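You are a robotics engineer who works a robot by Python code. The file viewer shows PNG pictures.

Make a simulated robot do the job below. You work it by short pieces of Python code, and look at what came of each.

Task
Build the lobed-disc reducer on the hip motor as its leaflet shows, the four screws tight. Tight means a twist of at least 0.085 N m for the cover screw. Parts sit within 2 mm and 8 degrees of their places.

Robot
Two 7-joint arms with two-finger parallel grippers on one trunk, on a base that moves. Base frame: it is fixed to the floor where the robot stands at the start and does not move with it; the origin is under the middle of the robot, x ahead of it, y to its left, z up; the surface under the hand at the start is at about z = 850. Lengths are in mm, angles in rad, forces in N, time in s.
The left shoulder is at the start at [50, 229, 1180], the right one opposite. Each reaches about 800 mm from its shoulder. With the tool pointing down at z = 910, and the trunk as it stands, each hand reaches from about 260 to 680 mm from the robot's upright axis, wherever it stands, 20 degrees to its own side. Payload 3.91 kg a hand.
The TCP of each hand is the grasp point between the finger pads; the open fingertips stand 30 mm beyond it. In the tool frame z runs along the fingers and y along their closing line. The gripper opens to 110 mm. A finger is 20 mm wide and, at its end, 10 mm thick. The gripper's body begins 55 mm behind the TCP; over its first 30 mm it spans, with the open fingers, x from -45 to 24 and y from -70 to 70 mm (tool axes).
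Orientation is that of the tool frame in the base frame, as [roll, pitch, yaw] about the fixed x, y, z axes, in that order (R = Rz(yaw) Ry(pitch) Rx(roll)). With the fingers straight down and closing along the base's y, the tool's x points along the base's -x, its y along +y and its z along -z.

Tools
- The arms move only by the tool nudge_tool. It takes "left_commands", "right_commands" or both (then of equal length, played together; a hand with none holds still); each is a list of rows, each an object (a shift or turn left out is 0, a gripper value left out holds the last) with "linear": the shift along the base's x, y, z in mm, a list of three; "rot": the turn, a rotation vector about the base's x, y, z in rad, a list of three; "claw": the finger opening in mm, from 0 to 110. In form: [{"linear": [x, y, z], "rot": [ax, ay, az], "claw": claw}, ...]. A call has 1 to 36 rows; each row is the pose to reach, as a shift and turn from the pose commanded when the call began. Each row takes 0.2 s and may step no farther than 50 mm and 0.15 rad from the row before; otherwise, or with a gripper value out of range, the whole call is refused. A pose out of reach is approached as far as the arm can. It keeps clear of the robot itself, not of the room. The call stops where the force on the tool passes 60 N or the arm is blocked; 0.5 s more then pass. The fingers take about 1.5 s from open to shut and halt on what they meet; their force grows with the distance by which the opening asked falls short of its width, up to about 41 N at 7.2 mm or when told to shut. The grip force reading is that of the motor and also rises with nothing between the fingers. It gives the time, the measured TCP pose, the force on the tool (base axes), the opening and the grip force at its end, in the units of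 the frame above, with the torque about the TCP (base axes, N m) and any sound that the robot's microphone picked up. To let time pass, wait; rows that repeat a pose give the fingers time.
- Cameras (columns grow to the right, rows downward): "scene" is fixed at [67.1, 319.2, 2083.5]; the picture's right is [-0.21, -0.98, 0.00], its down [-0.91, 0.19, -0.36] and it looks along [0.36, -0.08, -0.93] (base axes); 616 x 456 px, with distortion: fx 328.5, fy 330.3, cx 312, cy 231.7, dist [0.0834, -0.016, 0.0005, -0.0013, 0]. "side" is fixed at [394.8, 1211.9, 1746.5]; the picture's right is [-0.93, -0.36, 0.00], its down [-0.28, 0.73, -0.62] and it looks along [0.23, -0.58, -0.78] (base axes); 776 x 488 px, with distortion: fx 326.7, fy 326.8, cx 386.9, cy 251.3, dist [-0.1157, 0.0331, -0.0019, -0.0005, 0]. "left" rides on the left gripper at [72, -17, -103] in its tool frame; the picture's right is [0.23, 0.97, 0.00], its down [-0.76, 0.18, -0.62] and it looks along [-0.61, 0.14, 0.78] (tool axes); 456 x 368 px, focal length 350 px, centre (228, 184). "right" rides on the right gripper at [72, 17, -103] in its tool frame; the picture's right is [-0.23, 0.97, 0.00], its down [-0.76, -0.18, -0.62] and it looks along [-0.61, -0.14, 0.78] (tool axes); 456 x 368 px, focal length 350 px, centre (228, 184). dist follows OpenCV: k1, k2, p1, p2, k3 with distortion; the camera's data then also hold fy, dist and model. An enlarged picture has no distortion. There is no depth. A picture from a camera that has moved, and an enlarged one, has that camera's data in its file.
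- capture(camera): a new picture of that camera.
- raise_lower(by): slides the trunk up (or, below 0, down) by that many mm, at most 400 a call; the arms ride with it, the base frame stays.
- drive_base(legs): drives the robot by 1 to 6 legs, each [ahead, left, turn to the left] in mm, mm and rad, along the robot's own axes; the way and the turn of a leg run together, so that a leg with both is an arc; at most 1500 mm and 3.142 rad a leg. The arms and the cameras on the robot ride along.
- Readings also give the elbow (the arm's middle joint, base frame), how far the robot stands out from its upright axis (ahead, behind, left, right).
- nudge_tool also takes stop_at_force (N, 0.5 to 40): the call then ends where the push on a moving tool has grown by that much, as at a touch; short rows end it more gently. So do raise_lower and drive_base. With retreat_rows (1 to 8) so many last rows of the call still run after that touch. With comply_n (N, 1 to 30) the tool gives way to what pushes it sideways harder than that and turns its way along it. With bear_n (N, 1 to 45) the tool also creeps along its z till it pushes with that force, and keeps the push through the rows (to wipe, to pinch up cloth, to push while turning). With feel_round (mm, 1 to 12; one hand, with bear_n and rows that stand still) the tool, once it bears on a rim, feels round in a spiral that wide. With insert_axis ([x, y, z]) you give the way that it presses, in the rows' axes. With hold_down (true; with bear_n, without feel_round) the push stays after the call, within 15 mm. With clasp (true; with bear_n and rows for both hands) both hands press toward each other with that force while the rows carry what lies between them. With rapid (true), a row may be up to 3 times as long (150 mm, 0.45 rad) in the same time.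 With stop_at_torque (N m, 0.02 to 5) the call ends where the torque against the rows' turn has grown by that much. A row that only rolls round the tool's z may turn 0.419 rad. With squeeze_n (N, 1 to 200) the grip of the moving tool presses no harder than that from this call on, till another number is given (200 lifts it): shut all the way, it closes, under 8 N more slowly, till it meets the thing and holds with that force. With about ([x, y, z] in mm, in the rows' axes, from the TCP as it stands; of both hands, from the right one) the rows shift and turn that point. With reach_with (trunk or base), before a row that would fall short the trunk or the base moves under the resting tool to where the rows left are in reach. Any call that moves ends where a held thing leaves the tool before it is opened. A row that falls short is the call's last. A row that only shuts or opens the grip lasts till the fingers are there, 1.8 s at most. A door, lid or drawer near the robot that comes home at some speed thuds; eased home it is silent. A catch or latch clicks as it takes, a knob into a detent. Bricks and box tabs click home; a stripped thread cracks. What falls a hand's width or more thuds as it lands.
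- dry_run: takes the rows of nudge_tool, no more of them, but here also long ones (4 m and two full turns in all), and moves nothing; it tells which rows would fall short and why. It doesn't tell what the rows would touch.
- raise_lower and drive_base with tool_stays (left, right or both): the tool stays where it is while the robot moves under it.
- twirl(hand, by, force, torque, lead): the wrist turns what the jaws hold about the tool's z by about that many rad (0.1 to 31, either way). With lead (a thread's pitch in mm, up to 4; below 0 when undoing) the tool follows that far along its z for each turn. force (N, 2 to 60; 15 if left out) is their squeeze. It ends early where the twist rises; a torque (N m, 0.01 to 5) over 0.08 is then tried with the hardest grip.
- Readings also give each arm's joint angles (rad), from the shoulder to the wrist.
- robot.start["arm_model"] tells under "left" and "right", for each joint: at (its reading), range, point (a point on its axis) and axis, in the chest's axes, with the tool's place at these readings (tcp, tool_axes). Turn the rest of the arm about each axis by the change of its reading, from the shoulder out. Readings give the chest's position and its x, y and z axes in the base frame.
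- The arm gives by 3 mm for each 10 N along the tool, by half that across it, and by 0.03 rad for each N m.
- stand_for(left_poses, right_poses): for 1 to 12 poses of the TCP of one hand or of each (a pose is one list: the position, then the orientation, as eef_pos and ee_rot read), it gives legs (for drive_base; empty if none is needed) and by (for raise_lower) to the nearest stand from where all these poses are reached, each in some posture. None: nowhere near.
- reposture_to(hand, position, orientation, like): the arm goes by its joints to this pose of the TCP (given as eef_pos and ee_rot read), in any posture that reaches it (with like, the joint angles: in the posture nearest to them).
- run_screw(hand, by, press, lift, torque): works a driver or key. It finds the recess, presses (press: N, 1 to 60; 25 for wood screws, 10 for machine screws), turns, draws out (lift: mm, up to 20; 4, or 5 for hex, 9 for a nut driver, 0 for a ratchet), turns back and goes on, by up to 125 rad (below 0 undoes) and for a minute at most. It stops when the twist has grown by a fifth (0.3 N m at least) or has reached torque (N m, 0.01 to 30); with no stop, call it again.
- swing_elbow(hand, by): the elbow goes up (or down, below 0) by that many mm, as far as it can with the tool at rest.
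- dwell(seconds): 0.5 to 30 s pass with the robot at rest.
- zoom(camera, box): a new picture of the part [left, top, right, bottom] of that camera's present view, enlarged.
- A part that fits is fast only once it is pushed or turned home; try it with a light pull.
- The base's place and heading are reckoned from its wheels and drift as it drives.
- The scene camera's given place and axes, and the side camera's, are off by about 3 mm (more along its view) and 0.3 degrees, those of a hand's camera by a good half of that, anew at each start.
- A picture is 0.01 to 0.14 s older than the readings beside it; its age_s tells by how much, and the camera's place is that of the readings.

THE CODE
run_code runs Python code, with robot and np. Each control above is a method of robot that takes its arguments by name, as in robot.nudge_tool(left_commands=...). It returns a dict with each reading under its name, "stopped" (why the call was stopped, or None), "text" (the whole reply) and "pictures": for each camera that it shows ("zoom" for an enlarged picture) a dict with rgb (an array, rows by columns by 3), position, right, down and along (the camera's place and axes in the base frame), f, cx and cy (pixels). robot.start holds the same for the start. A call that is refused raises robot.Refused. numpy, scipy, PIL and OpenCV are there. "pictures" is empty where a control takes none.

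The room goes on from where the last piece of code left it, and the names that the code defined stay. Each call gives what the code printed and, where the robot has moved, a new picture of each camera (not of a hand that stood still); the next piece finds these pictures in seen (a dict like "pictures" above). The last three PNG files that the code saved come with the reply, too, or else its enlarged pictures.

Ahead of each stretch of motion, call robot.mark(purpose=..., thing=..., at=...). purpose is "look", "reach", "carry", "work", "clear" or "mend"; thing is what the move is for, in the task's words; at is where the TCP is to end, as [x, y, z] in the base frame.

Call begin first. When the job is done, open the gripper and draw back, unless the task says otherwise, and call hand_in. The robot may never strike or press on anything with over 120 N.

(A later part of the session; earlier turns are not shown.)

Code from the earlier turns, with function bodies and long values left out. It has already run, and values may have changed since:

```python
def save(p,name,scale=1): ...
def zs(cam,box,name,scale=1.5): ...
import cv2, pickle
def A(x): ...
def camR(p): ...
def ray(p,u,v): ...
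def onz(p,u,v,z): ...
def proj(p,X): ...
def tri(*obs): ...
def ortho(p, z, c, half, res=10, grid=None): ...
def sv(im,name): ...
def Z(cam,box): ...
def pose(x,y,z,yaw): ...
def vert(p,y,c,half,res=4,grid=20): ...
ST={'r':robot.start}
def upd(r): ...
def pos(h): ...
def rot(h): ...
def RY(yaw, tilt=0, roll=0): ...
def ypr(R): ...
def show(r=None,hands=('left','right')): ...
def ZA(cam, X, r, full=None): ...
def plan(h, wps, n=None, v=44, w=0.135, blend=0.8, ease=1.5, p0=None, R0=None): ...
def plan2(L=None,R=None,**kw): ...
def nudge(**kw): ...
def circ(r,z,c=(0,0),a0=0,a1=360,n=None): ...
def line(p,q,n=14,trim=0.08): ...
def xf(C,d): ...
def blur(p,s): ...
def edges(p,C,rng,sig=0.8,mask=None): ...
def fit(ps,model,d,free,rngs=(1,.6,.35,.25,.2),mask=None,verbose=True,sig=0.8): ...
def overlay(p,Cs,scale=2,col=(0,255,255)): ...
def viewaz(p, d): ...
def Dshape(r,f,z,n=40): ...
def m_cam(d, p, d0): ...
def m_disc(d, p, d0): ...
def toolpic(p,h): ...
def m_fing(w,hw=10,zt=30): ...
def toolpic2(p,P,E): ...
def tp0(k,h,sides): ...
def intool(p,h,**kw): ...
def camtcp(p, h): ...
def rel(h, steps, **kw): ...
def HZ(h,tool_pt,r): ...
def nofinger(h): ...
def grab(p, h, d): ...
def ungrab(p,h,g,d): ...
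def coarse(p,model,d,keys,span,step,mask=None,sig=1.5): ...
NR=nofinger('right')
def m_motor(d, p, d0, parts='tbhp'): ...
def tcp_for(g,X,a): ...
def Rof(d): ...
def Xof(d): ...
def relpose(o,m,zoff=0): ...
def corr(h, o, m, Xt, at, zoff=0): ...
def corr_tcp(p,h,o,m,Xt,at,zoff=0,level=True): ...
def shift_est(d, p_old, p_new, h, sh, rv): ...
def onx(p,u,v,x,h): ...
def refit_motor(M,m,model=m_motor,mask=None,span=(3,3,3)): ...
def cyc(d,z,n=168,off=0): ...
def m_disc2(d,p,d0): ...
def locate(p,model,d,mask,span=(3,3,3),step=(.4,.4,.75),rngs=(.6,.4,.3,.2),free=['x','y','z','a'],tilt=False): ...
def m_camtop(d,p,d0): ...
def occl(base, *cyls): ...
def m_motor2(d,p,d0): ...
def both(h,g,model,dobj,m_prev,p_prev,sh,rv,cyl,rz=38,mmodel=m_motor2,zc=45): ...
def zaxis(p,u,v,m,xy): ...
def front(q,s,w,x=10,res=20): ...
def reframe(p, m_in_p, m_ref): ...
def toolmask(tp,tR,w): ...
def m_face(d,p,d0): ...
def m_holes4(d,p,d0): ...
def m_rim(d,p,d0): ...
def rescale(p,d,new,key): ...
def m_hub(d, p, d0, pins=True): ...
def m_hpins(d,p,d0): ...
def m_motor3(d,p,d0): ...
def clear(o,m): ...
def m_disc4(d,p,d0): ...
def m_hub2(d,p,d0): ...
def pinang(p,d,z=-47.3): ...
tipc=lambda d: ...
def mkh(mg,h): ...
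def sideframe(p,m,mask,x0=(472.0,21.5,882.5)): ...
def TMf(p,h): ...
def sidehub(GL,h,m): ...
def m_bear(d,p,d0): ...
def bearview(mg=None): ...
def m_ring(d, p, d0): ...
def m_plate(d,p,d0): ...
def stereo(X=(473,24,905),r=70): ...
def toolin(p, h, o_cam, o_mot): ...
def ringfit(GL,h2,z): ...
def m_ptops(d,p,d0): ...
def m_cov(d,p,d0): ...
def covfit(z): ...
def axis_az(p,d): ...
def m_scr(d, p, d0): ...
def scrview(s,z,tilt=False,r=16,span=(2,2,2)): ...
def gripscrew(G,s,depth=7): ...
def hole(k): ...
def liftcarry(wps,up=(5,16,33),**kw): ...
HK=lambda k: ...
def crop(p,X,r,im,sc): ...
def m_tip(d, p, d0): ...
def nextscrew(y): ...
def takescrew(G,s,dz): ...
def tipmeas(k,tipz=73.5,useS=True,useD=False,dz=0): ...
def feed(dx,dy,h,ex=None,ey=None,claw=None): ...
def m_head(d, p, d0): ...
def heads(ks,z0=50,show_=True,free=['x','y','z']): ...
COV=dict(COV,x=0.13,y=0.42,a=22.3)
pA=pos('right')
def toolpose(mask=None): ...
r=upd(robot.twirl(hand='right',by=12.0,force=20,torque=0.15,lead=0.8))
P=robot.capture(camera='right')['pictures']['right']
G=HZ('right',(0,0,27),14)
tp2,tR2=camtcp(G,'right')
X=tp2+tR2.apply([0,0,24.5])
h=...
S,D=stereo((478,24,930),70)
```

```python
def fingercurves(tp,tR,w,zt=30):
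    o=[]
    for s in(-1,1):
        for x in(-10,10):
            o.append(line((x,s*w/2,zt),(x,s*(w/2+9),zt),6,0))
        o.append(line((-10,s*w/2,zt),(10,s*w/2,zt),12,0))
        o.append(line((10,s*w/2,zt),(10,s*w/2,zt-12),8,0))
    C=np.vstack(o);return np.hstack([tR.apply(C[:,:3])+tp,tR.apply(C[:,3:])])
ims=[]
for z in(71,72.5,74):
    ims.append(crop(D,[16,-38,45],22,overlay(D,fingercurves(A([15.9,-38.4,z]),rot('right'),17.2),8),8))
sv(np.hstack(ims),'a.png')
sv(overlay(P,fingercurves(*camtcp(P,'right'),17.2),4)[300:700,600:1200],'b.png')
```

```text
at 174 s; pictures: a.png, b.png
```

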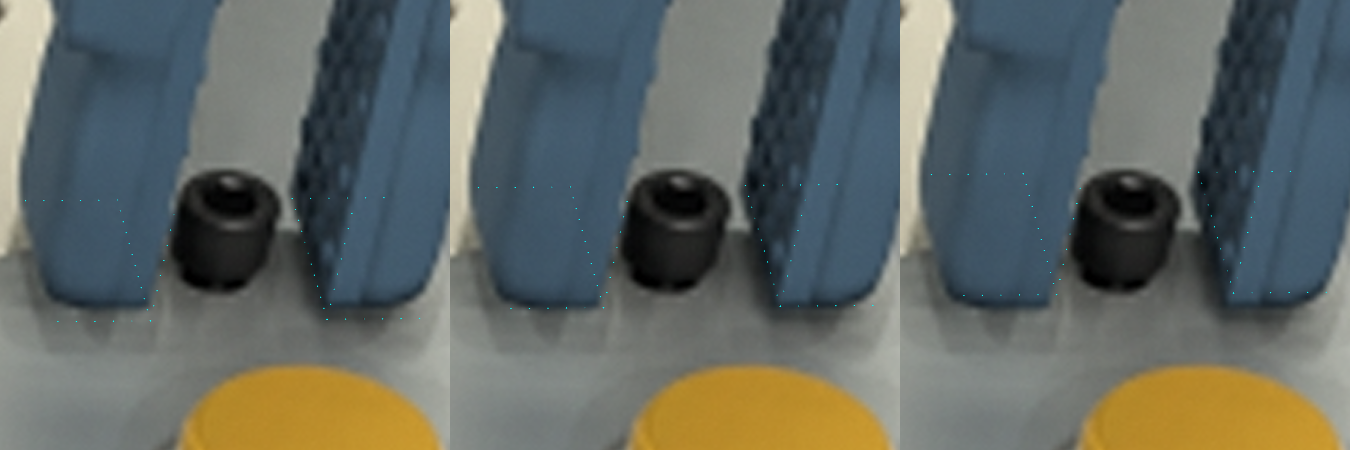

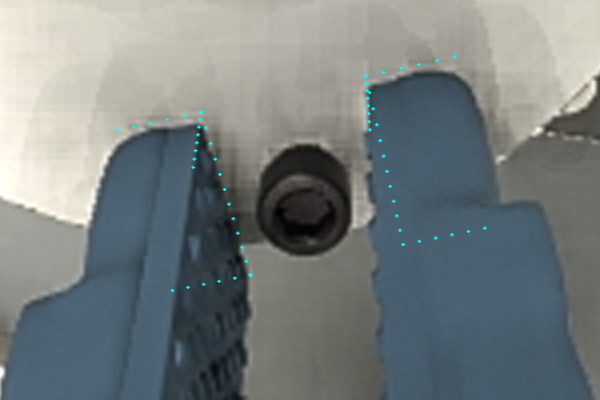

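```python
robot.mark(purpose='work',thing='screw',at=list(map(float,pos('right')-[0,0,0.7])))
r=upd(robot.twirl(hand='right',by=17.0,force=20,torque=0.15,lead=0.3));show(r,['right'])
HD=heads([3],z0=46)
P=robot.capture(camera='right')['pictures']['right'];save(P,'b.png',2)
```

```text
t 227.7 stopped the twist at the wrist rose to the torque asked for
['fingers rolled: 14.835', 'strokes: 7', 'stopped: the twist at the wrist rose to the torque asked for']
right [486.  -16.4 961.5] ypr [130.27   0.74  -0.55] F [-0.2, -0.2, -0.5] T [0.03, 0.01, -0.01] w 16.4 g 0.0 q [ 1.25  0.33 -1.35  2.02 -1.8   1.78  2.5 ] el [483.5, -314.6, 1085.3]
{'x': 16.3, 'y': -38.35, 'z': 46.0} n 40/108 med 0.069
at 228 s; pictures: scene, right, side, a.png, b.png
```

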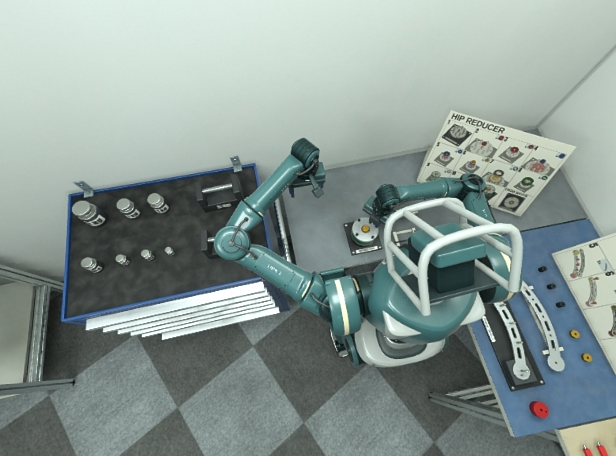

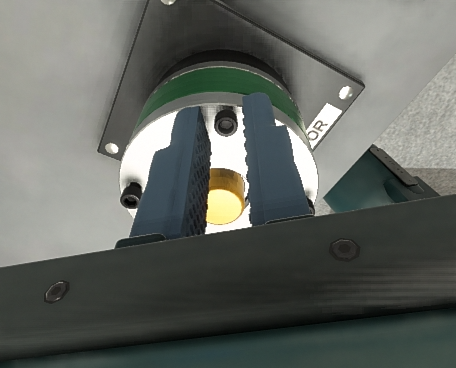

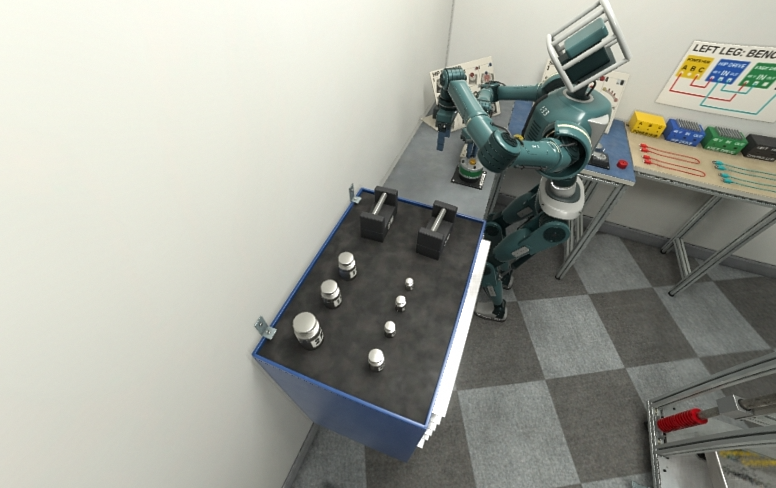

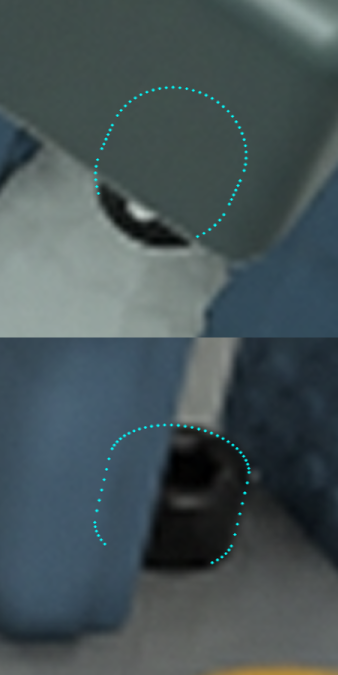

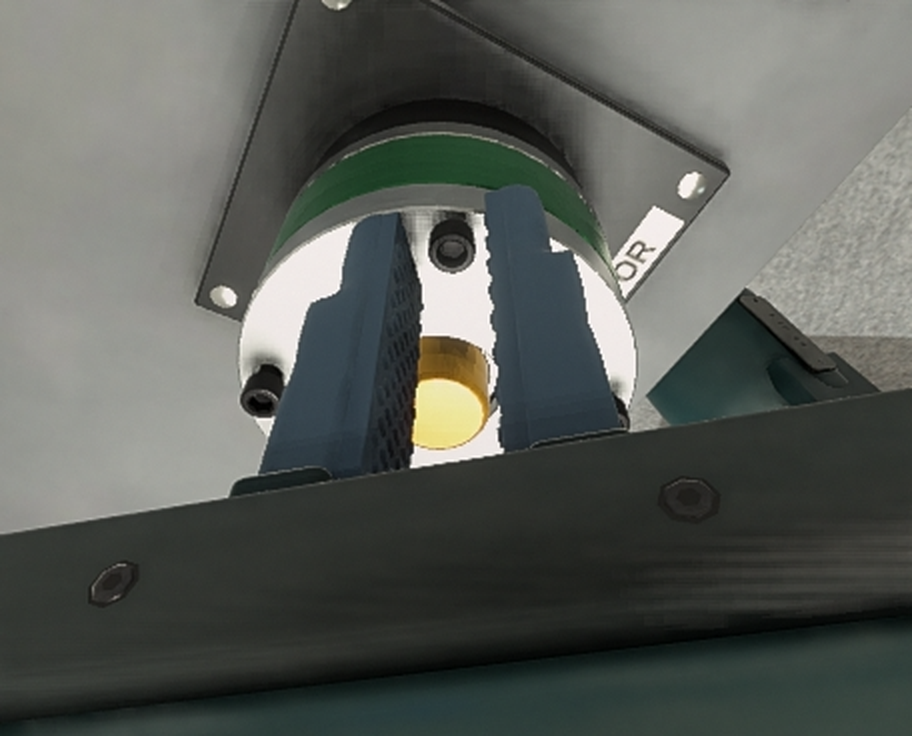

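```python
MC2=A([469.1,21.6,890.2])
def toscrew(k,yaw=-70,zt=75.2):
    p0=pos('right');T=MC2+hole(k)+[0,0,zt];y0=ypr(rot('right'))[0];dy=(yaw-y0)%360
    if dy>300: dy-=360
    wps=[(A([p0[0],p0[1],T[2]+13]),RY(y0+dy*.17),20),(T+[0,0,13],RY(y0+dy*.85),20),(T,RY(y0+dy),20)]
    rows=plan('right',wps,blend=.6,w=0.145)
    for r in rows: print(np.round(p0+r['linear'],0),round(r['rot'][2],2),end=' ')
    d=robot.dry_run(right_commands=rows)['text'];print(d[:200])
    if not d.startswith('every row'): return None
    robot.mark(purpose='reach',thing='screw',at=list(map(float,T)))
    return nudge(right_commands=rows)
def headintool(z=25):
    G=HZ('right',(0,0,27),14);tp2,tR2=camtcp(G,'right');X=tp2+tR2.apply([0,0,z])
    h=locate(G,m_head,dict(x=X[0],y=X[1],z=X[2],a=0,R=4.92,c=.6,hh=6),None,span=(3,3,3),step=(.25,.25,1),rngs=(.5,.3,.2),free=['x','y','z']);g=tR2.inv().apply(Xof(h)-tp2);print('head in tool',g)
    sv(overlay(G,xf(m_head(h,G,h),h),1.3),'b.png');return g
r=toscrew(1)
g=headintool();tp,tR=toolpose()
S,D=stereo((478,24,930),70)
sv(np.hstack([crop(D,hole(1)+[0,0,48],22,overlay(D,fingercurves(A([tp[0],tp[1],z]),rot('right'),21.5),8),8) for z in (tp[2],)]),'c.png')
```

```text
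[486. -16. 963.] 0.05 [486. -16. 968.] 0.18 [486. -16. 973.] 0.32 [486. -16. 978.] 0.46 [484. -11. 978.] 0.61 [481.  -5. 978.] 0.75 [479.   1. 978.] 0.89 [476.   6. 978.] 1.04 [474.  12. 978.] 1.18 [471.  18. 978.] 1.32 [469.  24. 978.] 1.47 [466.  29. 978.] 1.61 [464.  35. 978.] 1.75 [461.  41. 978.] 1.89 [459.  47. 978.] 2.04 [456.  52. 978.] 2.18 [454.  58. 978.] 2.32 [453.  60. 975.] 2.47 [453.  60. 971.] 2.61 [453.  60. 967.] 2.74 [453.  60. 965.] 2.79 every row is in reach
t 232.3 stopped None
["right joints allow a turn about the tool's z of: [3.142, -2.793]"]
right [452.8  59.4 964.2] ypr [-69.88   0.17   0.09] F [-0.4, 0.0, 0.7] T [0.0, 0.02, 0.01] w 20.0 g 0.1 q [ 1.44  0.08 -1.53  1.9  -1.69  1.65 -0.1 ] el [504.1, -236.9, 1132.8]
{'x': 453.38, 'y': 62.93, 'z': 940.59} n 53/54 med 0.018
head in tool [-1.025  1.208 24.351]
{'x': 469.25, 'y': 25.22, 'z': 931.58, 'a': 21.78} n 97/296 med 0.116
tool in motor [-17.683  38.617  73.305] [-69.507   0.312   0.156]
at 232 s; pictures: scene, right, side, b.png, a.png, c.png
```

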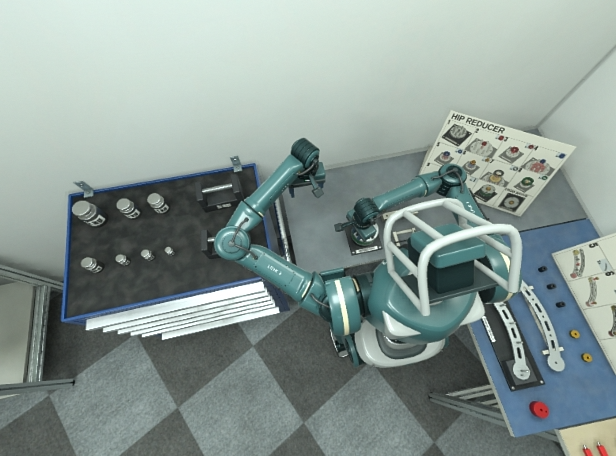

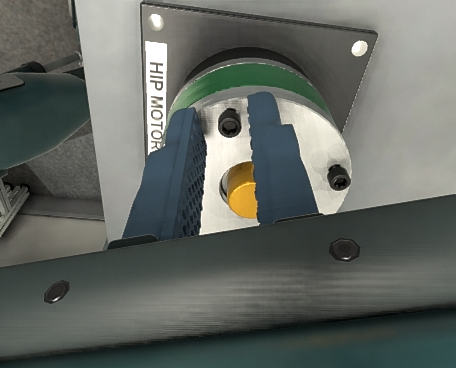

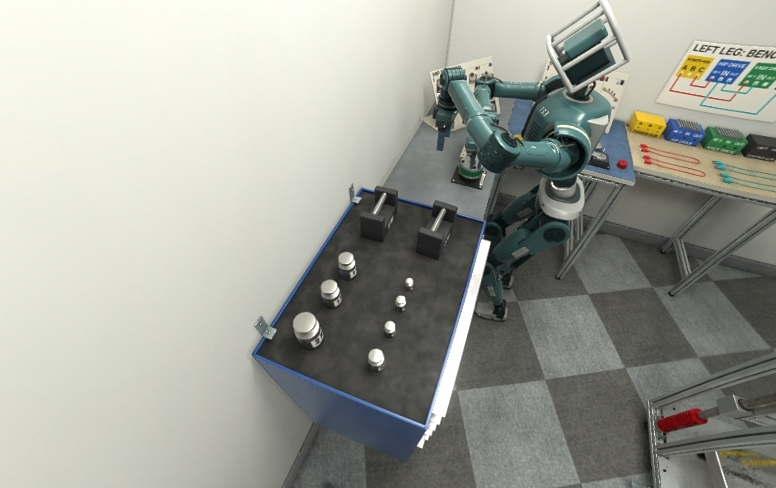

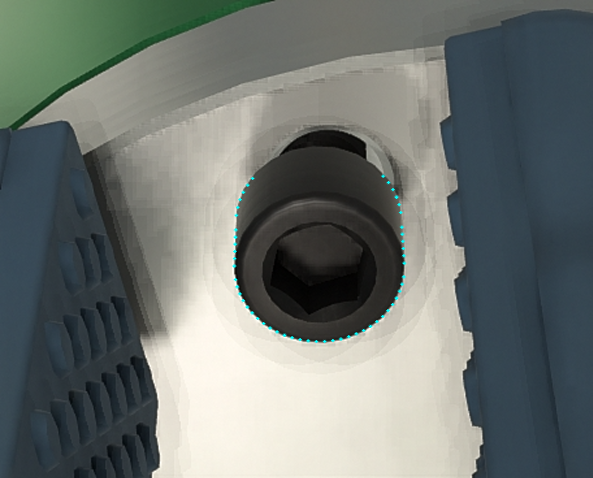

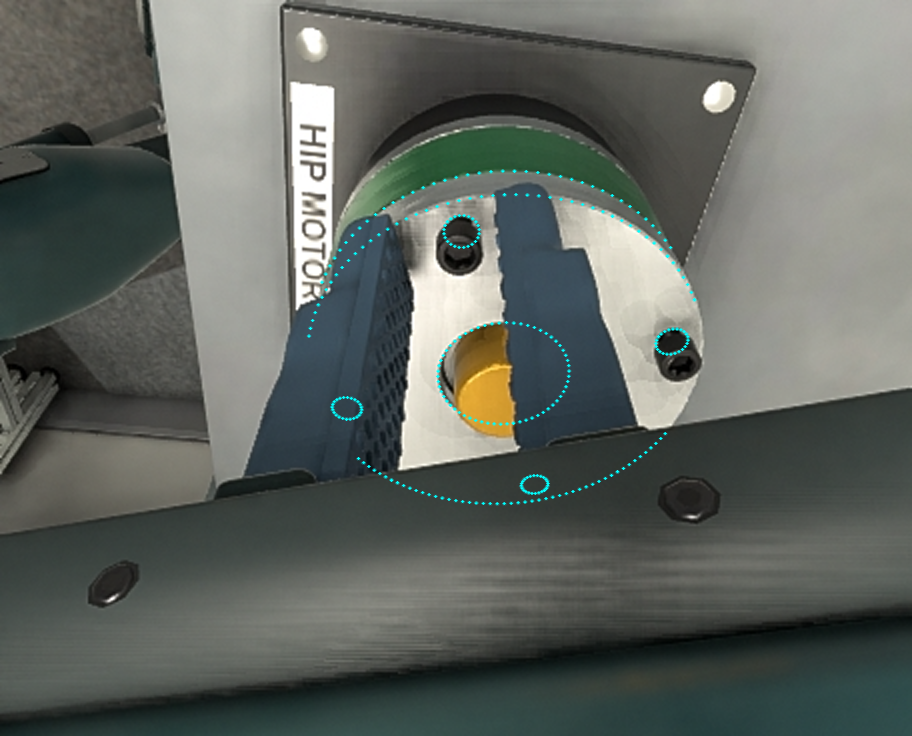

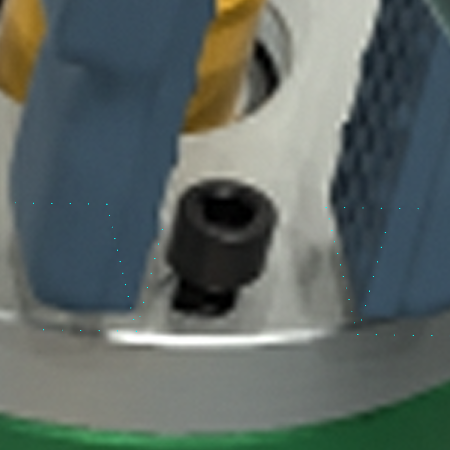

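```python
def tighten(g,lead=0.7,dz=0):
    sh=rot('right').apply([g[0]+.1,g[1]+.1,0]);sh[2]=dz;print('shift',sh)
    robot.mark(purpose='reach',thing='screw',at=list(map(float,pos('right')+sh)))
    if np.linalg.norm(sh)>0.8: rel('right',[(sh,None,15),(sh,None,15)])
    robot.mark(purpose='work',thing='screw',at=list(map(float,pos('right')-[0,0,4.3*lead])))
    r=upd(robot.twirl(hand='right',by=31.0,force=20,torque=0.15,lead=lead));show(r,['right']);return r
r=tighten(g,0.7)
HD=heads([1],z0=46)
g=headintool()
```

```text
shift [ 1.547 -0.419  0.   ]
t 232.9 stopped None
["right joints allow a turn about the tool's z of: [3.142, -2.793]"]
right [452.7  60.6 964.8] ypr [-69.82   0.29   0.15] F [-0.3, 0.9, -0.2] T [0.01, 0.01, 0.0] w 15.2 g 0.1 q [ 1.44  0.08 -1.53  1.9  -1.69  1.65 -0.11] el [504.1, -236.9, 1132.8]
t 296.1 stopped None
['fingers rolled: 21.642', 'strokes: 8']
right [454.1  60.3 959.4] ypr [129.12  -0.4    0.55] F [-0.1, 0.0, -0.4] T [0.0, 0.0, 0.03] w 16.9 g 0.1 q [ 1.41  0.07 -1.52  1.89 -1.7   1.67  2.69] el [505.9, -235.8, 1124.0]
{'x': -15.52, 'y': 38.03, 'z': 46.31} n 54/108 med 0.094
{'x': 456.15, 'y': 57.81, 'z': 936.87} n 54/54 med 0.029
head in tool [-1.553 -0.198 23.452]
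at 296 s; pictures: scene, right, side, a.png, b.png
```

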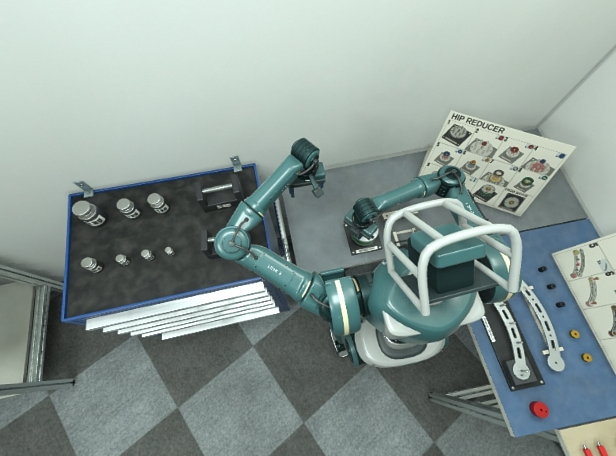

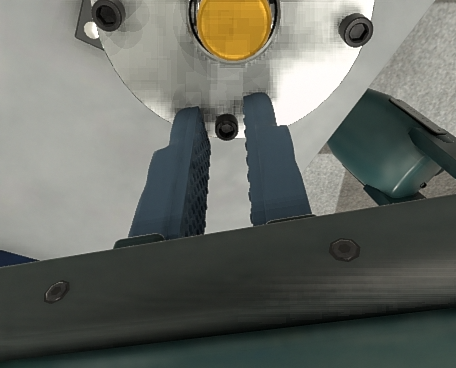

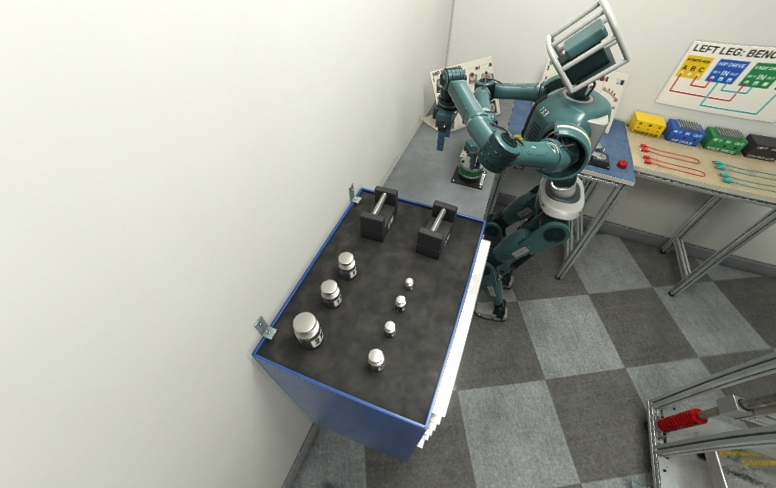

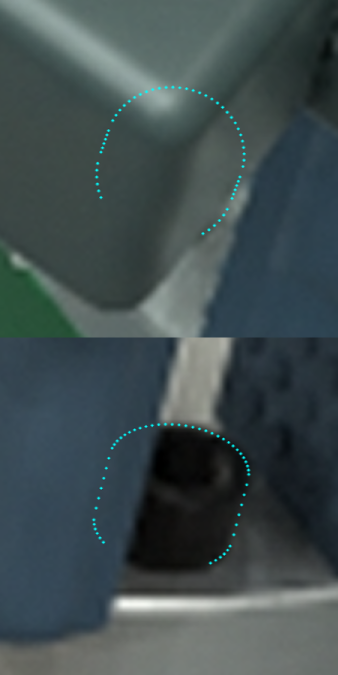

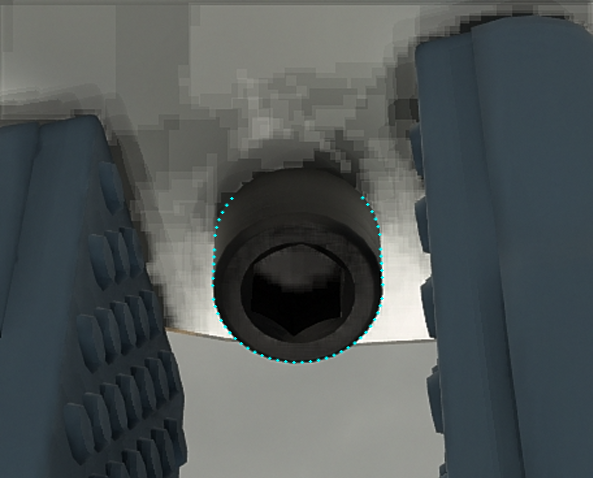

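```python
tp,tR=toolpose();print(camtcp(robot.capture(camera='right')['pictures']['right'],'right')[0])
S,D=stereo((478,24,930),70)
def fingercurves(tp,tR,w,zt=30,hx=8.8):
    o=[]
    for s in(-1,1):
        for x in(-hx,hx):
            o.append(line((x,s*w/2,zt),(x,s*(w/2+7),zt),14,0))
        o.append(line((-hx,s*w/2,zt),(hx,s*w/2,zt),30,0))
    C=np.vstack(o);return np.hstack([tR.apply(C[:,:3])+tp,tR.apply(C[:,3:])])
def sidecheck(xy,zs,name='c.png'):
    S,D=stereo((478,24,930),70);w=ST['right_gripper_width']+1.7
    sv(np.hstack([crop(D,[xy[0],xy[1],45],22,overlay(D,fingercurves(A([xy[0],xy[1],z]),rot('right'),w),5),5) for z in zs]),name)
xy=hole(1)-rot('right').apply([g[0],g[1],0]);print(xy)
sidecheck(xy,(70,71,72))
```

```text
{'x': 472.26, 'y': 20.08, 'z': 929.65, 'a': 21.65} n 85/296 med 0.151
tool in motor [-15.552  36.892  70.64 ] [129.755  -0.456   0.425]
[456.992  56.732 960.336]
[-15.112  37.15    0.013]
at 296 s; pictures: a.png, c.png
```

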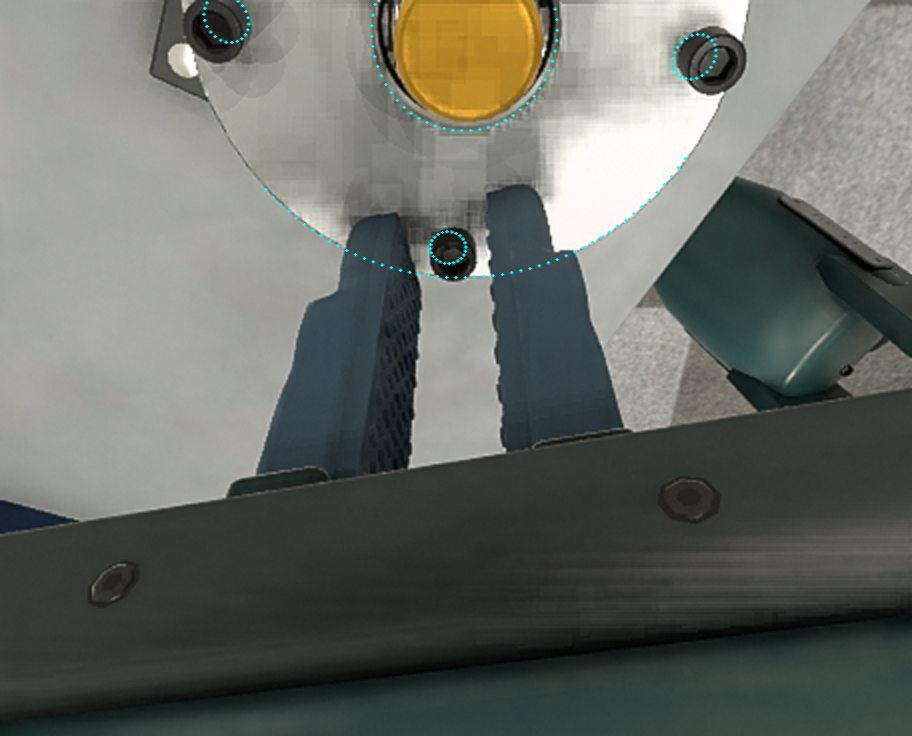

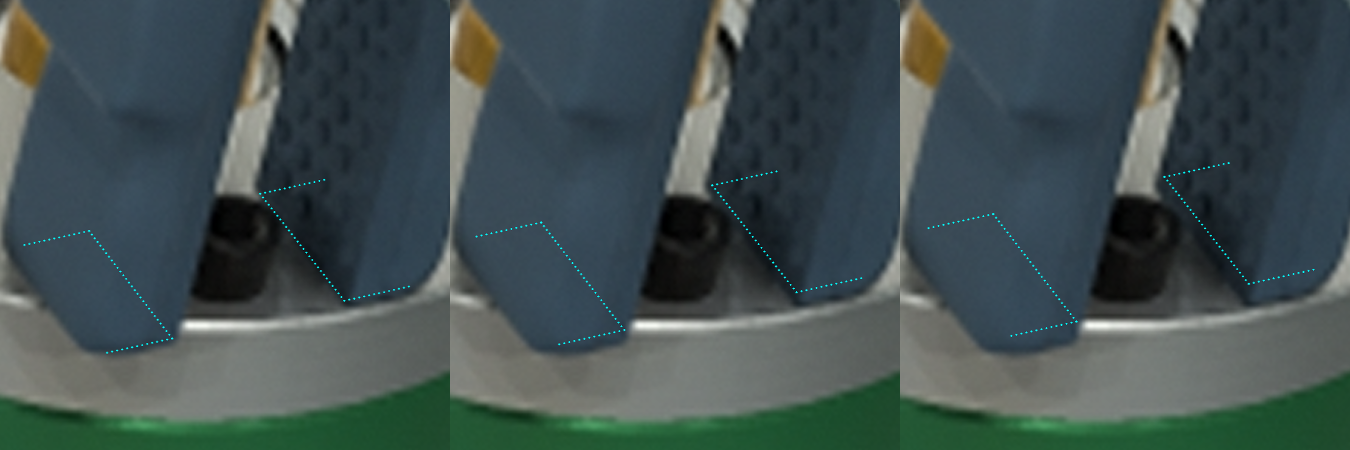

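```python
sh=A([-0.6,1.1,1.8])
robot.mark(purpose='work',thing='screw',at=list(map(float,pos('right')+sh)))
rel('right',[(sh,None,None)])
g=headintool()
r=upd(robot.twirl(hand='right',by=9.0,force=20,torque=0.15,lead=0.1));show(r,['right'])
HD=heads([1],z0=46)
g=headintool();xy=hole(1)-rot('right').apply([g[0],g[1],0]);sidecheck(xy,(70,71,72))
```

```text
t 296.6 stopped None
["right joints allow a turn about the tool's z of: [0.349, -5.585]"]
right [454.9  60.7 961.2] ypr [129.12  -0.4    0.55] F [0.5, -1.0, -1.0] T [0.04, 0.01, -0.01] w 16.9 g 0.0 q [ 1.41  0.07 -1.52  1.89 -1.7   1.67  2.69] el [503.5, -231.7, 1126.8]
{'x': 457.26, 'y': 57.29, 'z': 937.05} n 54/54 med 0.022
head in tool [-1.205  0.349 24.533]
t 328.0 stopped the twist at the wrist rose to the torque asked for
['fingers rolled: 4.485', 'strokes: 4', 'stopped: the twist at the wrist rose to the torque asked for']
right [452.5  60.  961.4] ypr [-128.78    0.52    0.66] F [0.7, 1.2, 0.7] T [0.01, -0.01, -0.03] w 16.5 g 0.0 q [ 1.49  0.07 -1.58  1.89 -1.65  1.6   0.92] el [506.6, -234.5, 1150.7]
{'x': -16.07, 'y': 38.37, 'z': 45.87} n 42/108 med 0.090
{'x': 456.48, 'y': 61.74, 'z': 936.97} n 53/54 med 0.021
head in tool [-0.371 -0.176 24.576]
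at 328 s; pictures: scene, right, side, a.png, b.png, c.png
```

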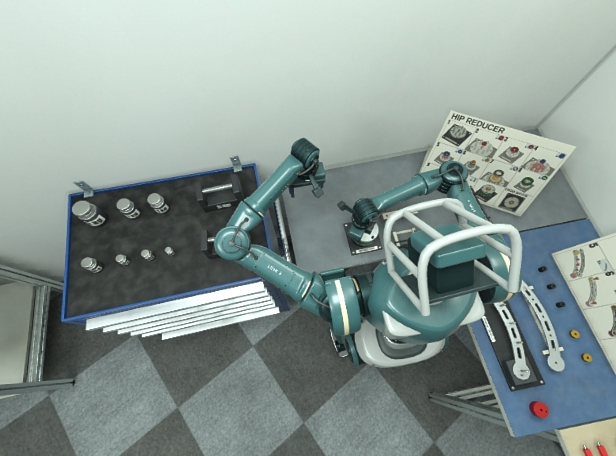

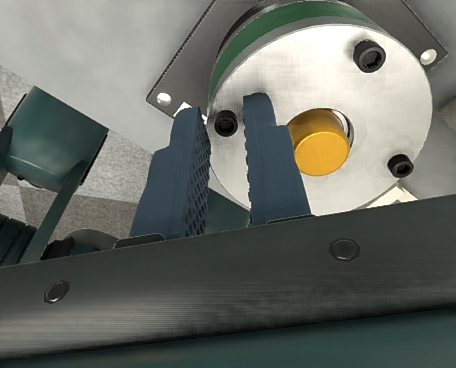

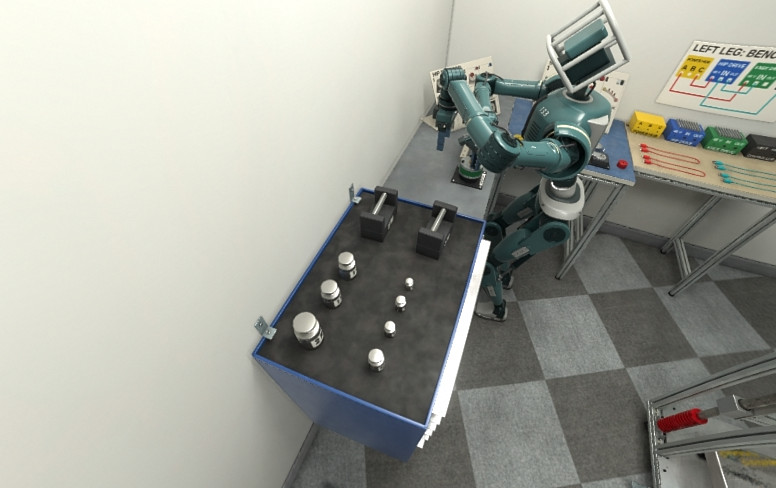

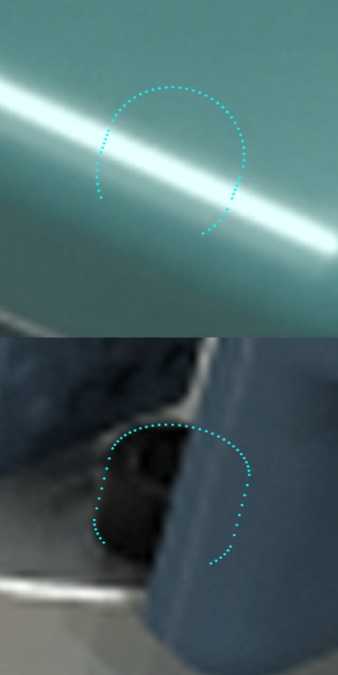

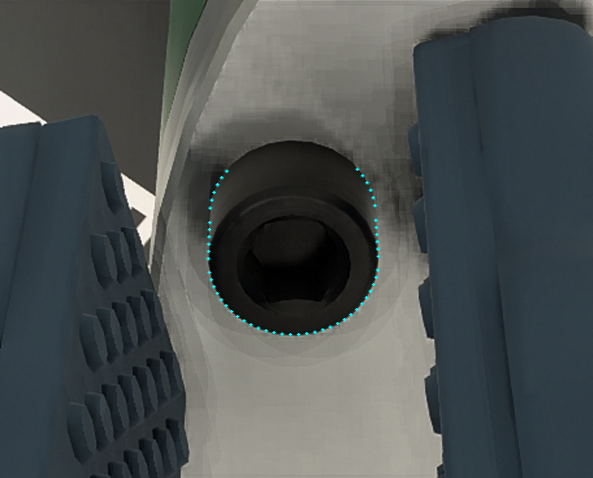

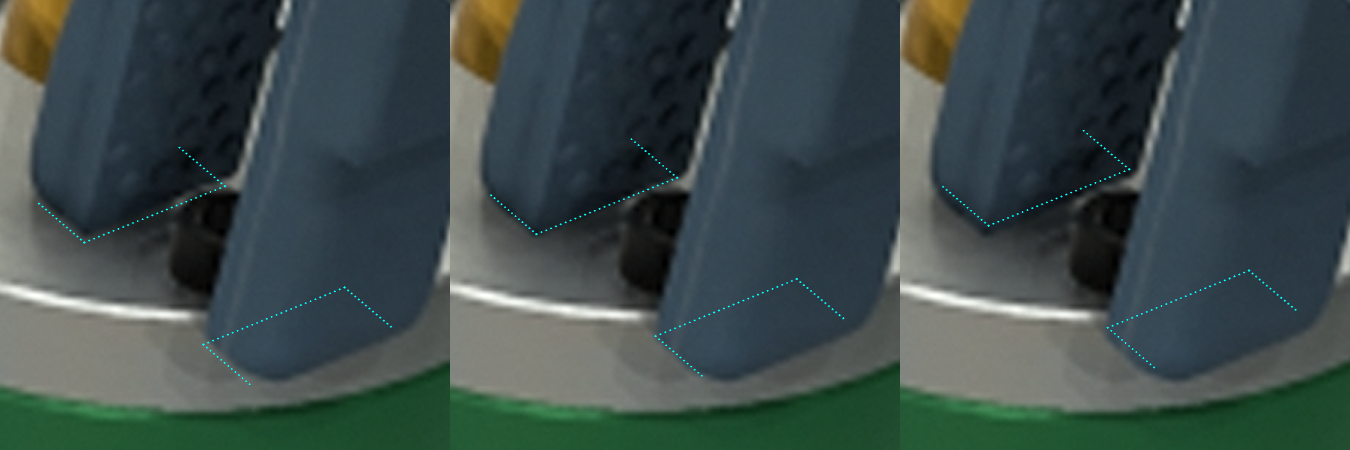

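```python
MC2=A([469.4,21.6,890.2])
def toscrew(k,yaw=-70,zt=75.4):
    p0=pos('right');T=MC2+hole(k)+[0,0,zt];y0=ypr(rot('right'))[0];dy=(yaw-y0)%360
    if dy>300: dy-=360
    wps=[(A([p0[0],p0[1],T[2]+14]),RY(y0+dy*.2),20),(T+[0,0,14],RY(y0+dy*.8),20),(T,RY(y0+dy),20)]
    rows=plan('right',wps,blend=.5,w=0.145,v=22)
    for r in rows: print(np.round(p0+r['linear'],0),round(r['rot'][2],2),end=' ')
    d=robot.dry_run(right_commands=rows)['text'];print(d[:200])
    if not d.startswith('every row'): return None
    robot.mark(purpose='reach',thing='screw',at=list(map(float,T)))
    return nudge(right_commands=rows)
r=toscrew(0)
g=headintool();xy=hole(0)-rot('right').apply([g[0],g[1],0]);sidecheck(xy,(74,75,76))
```

```text
[452.  60. 965.] 0.05 [453.  60. 976.] 0.17 [462.  56. 980.] 0.31 [474.  51. 980.] 0.44 [486.  46. 980.] 0.58 [499.  41. 980.] 0.72 [508.  38. 977.] 0.85 [508.  38. 969.] 0.98 [508.  38. 966.] 1.03 every row is in reach
t 330.2 stopped None
["right joints allow a turn about the tool's z of: [3.316, -2.618]"]
right [509.   37.  965.5] ypr [-69.65   0.11  -0.21] F [-0.6, -0.3, 0.0] T [0.0, -0.01, 0.01] w 19.5 g 0.0 q [ 1.51  0.17 -1.57  1.8  -1.63  1.57 -0.3 ] el [505.1, -264.4, 1157.2]
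{'x': 506.63, 'y': 40.31, 'z': 941.26} n 53/54 med 0.022
head in tool [ 0.682 -1.084 24.5  ]
at 330 s; pictures: scene, right, side, b.png, c.png
```

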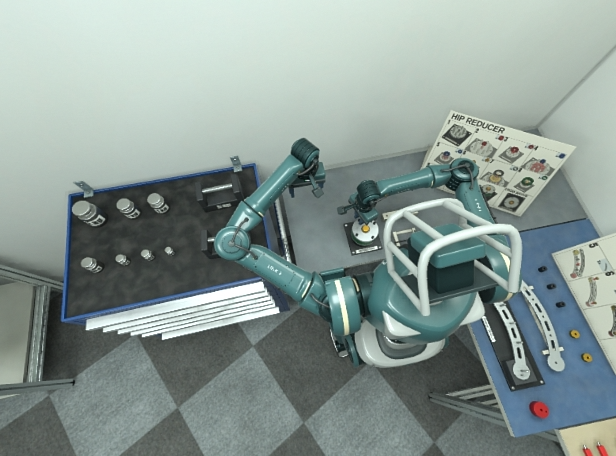

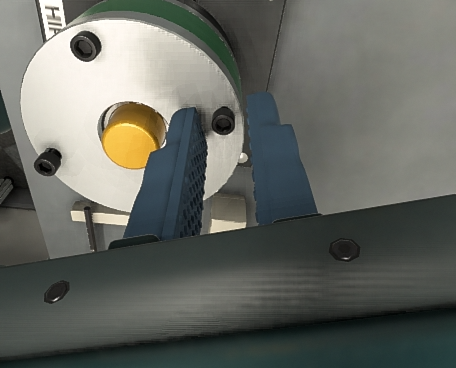

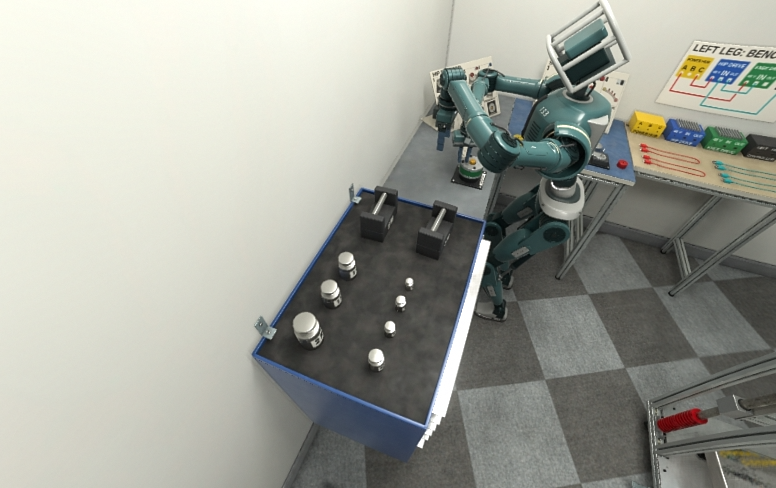

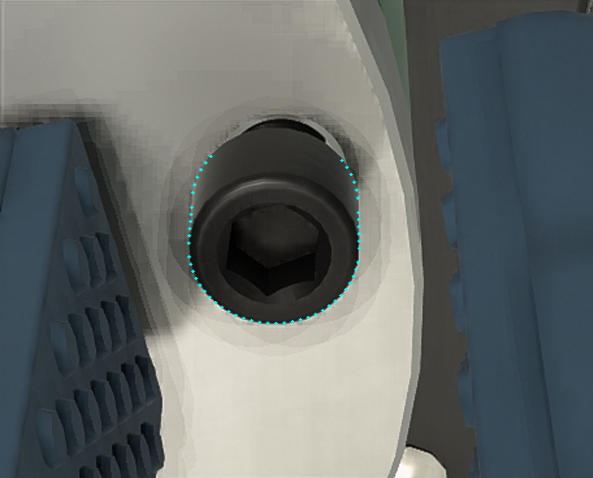

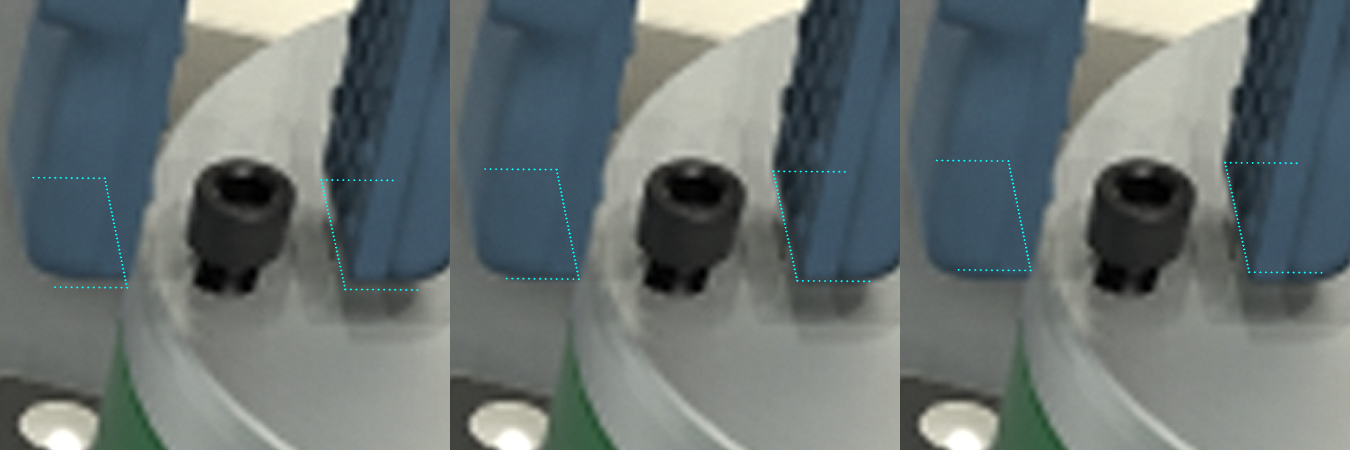

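```python
r=tighten(g,0.45)
g=headintool();xy=hole(0)-rot('right').apply([g[0],g[1],0]);sidecheck(xy,(70.5,71.5,72.5))
```

```text
shift [-1.194  0.391  0.   ]
t 330.7 stopped None
["right joints allow a turn about the tool's z of: [3.316, -2.618]"]
right [508.1  37.5 965.1] ypr [-69.65   0.11  -0.21] F [-0.9, 0.0, 0.2] T [-0.03, -0.02, 0.0] w 14.8 g 0.0 q [ 1.51  0.17 -1.57  1.8  -1.63  1.57 -0.3 ] el [507.7, -262.5, 1155.4]
t 392.7 stopped None
['fingers rolled: 21.817', 'strokes: 8']
right [507.4  35.  960.9] ypr [119.27  -0.23  -0.03] F [0.7, -0.2, 1.2] T [0.03, -0.04, -0.04] w 16.0 g 0.0 q [ 1.4   0.16 -1.48  1.8  -1.72  1.67  2.68] el [503.0, -260.7, 1122.2]
{'x': 509.54, 'y': 35.48, 'z': 937.01} n 54/54 med 0.023
head in tool [-0.965 -0.194 24.511]
at 393 s; pictures: scene, right, side, b.png, c.png
```

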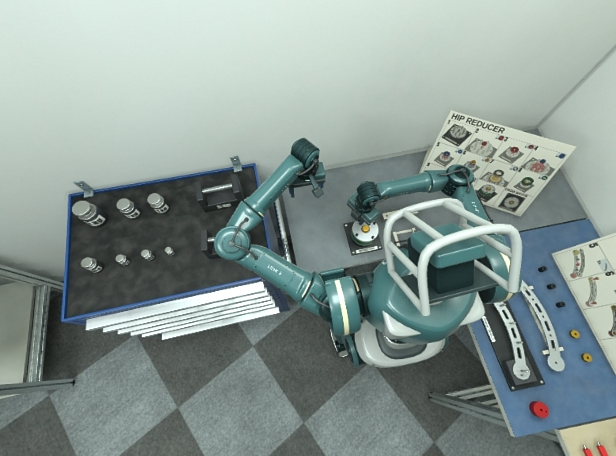

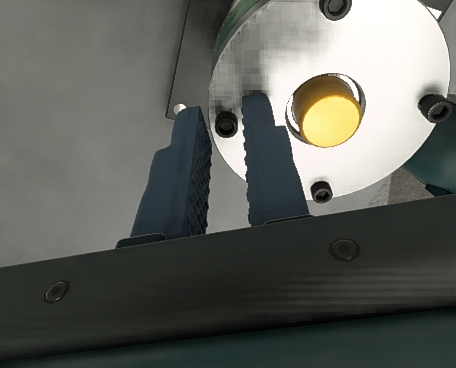

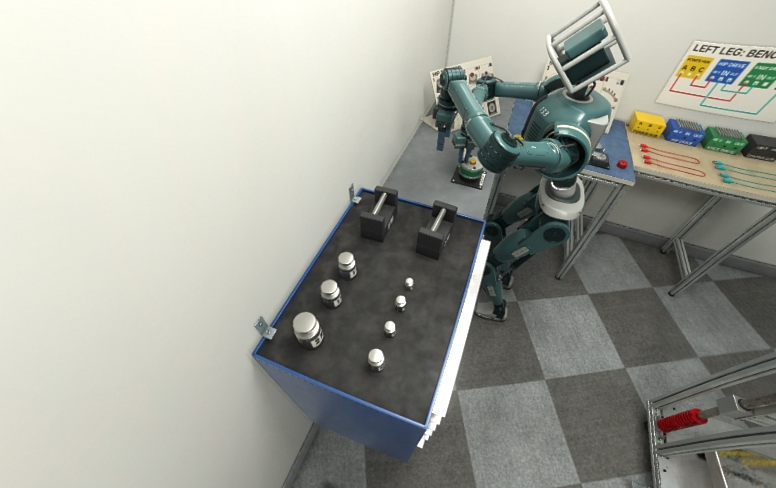

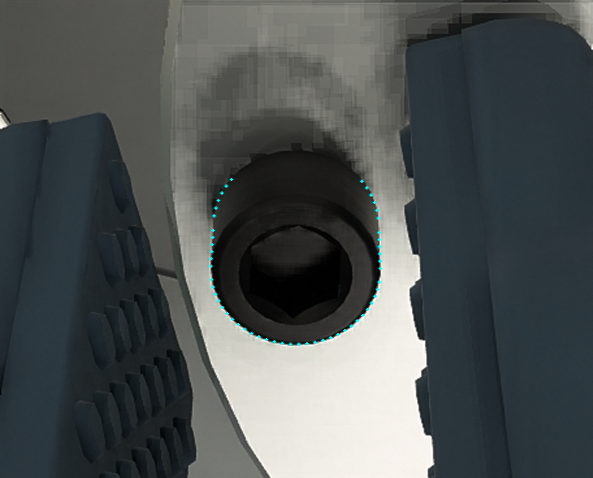

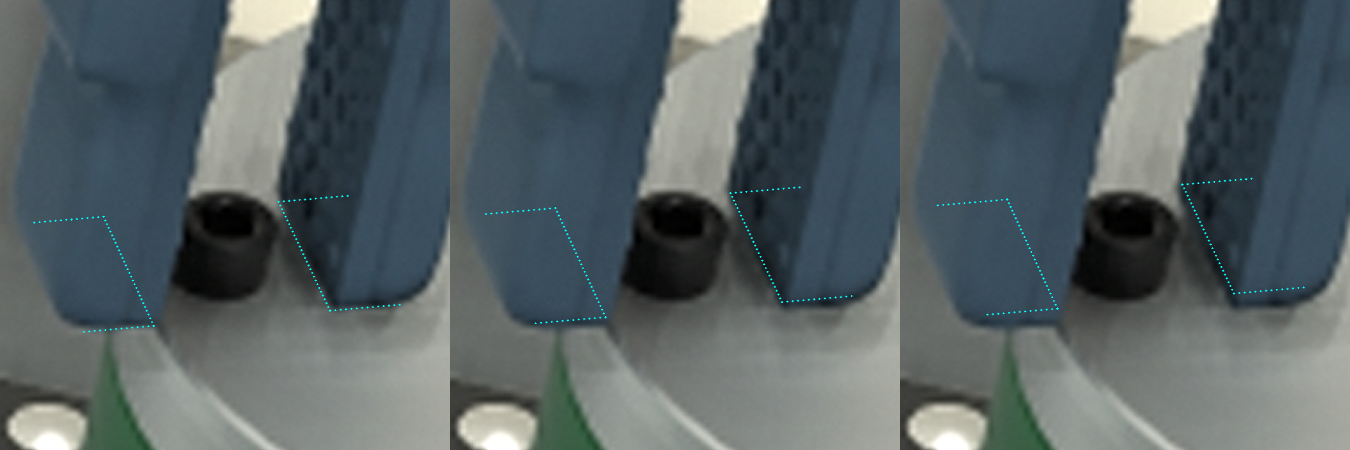

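```python
robot.mark(purpose='work',thing='screw',at=list(map(float,pos('right'))))
r=upd(robot.twirl(hand='right',by=9.0,force=20,torque=0.15,lead=0.02));show(r,['right'])
g=headintool();xy=hole(0)-rot('right').apply([g[0],g[1],0]);sidecheck(xy,(70,71,72))
```

```text
t 426.5 stopped the twist at the wrist rose to the torque asked for
['fingers rolled: 5.585', 'strokes: 4', 'stopped: the twist at the wrist rose to the torque asked for']
right [507.6  37.8 961. ] ypr [128.32  -0.11   0.03] F [0.5, 0.3, -0.1] T [0.0, 0.05, -0.01] w 15.8 g 0.0 q [ 1.41  0.16 -1.49  1.8  -1.72  1.66  2.52] el [499.4, -263.3, 1127.4]
{'x': 509.65, 'y': 34.26, 'z': 936.66} n 53/54 med 0.020
head in tool [-0.228 -0.157 24.362]
at 427 s; pictures: scene, right, side, b.png, c.png
```

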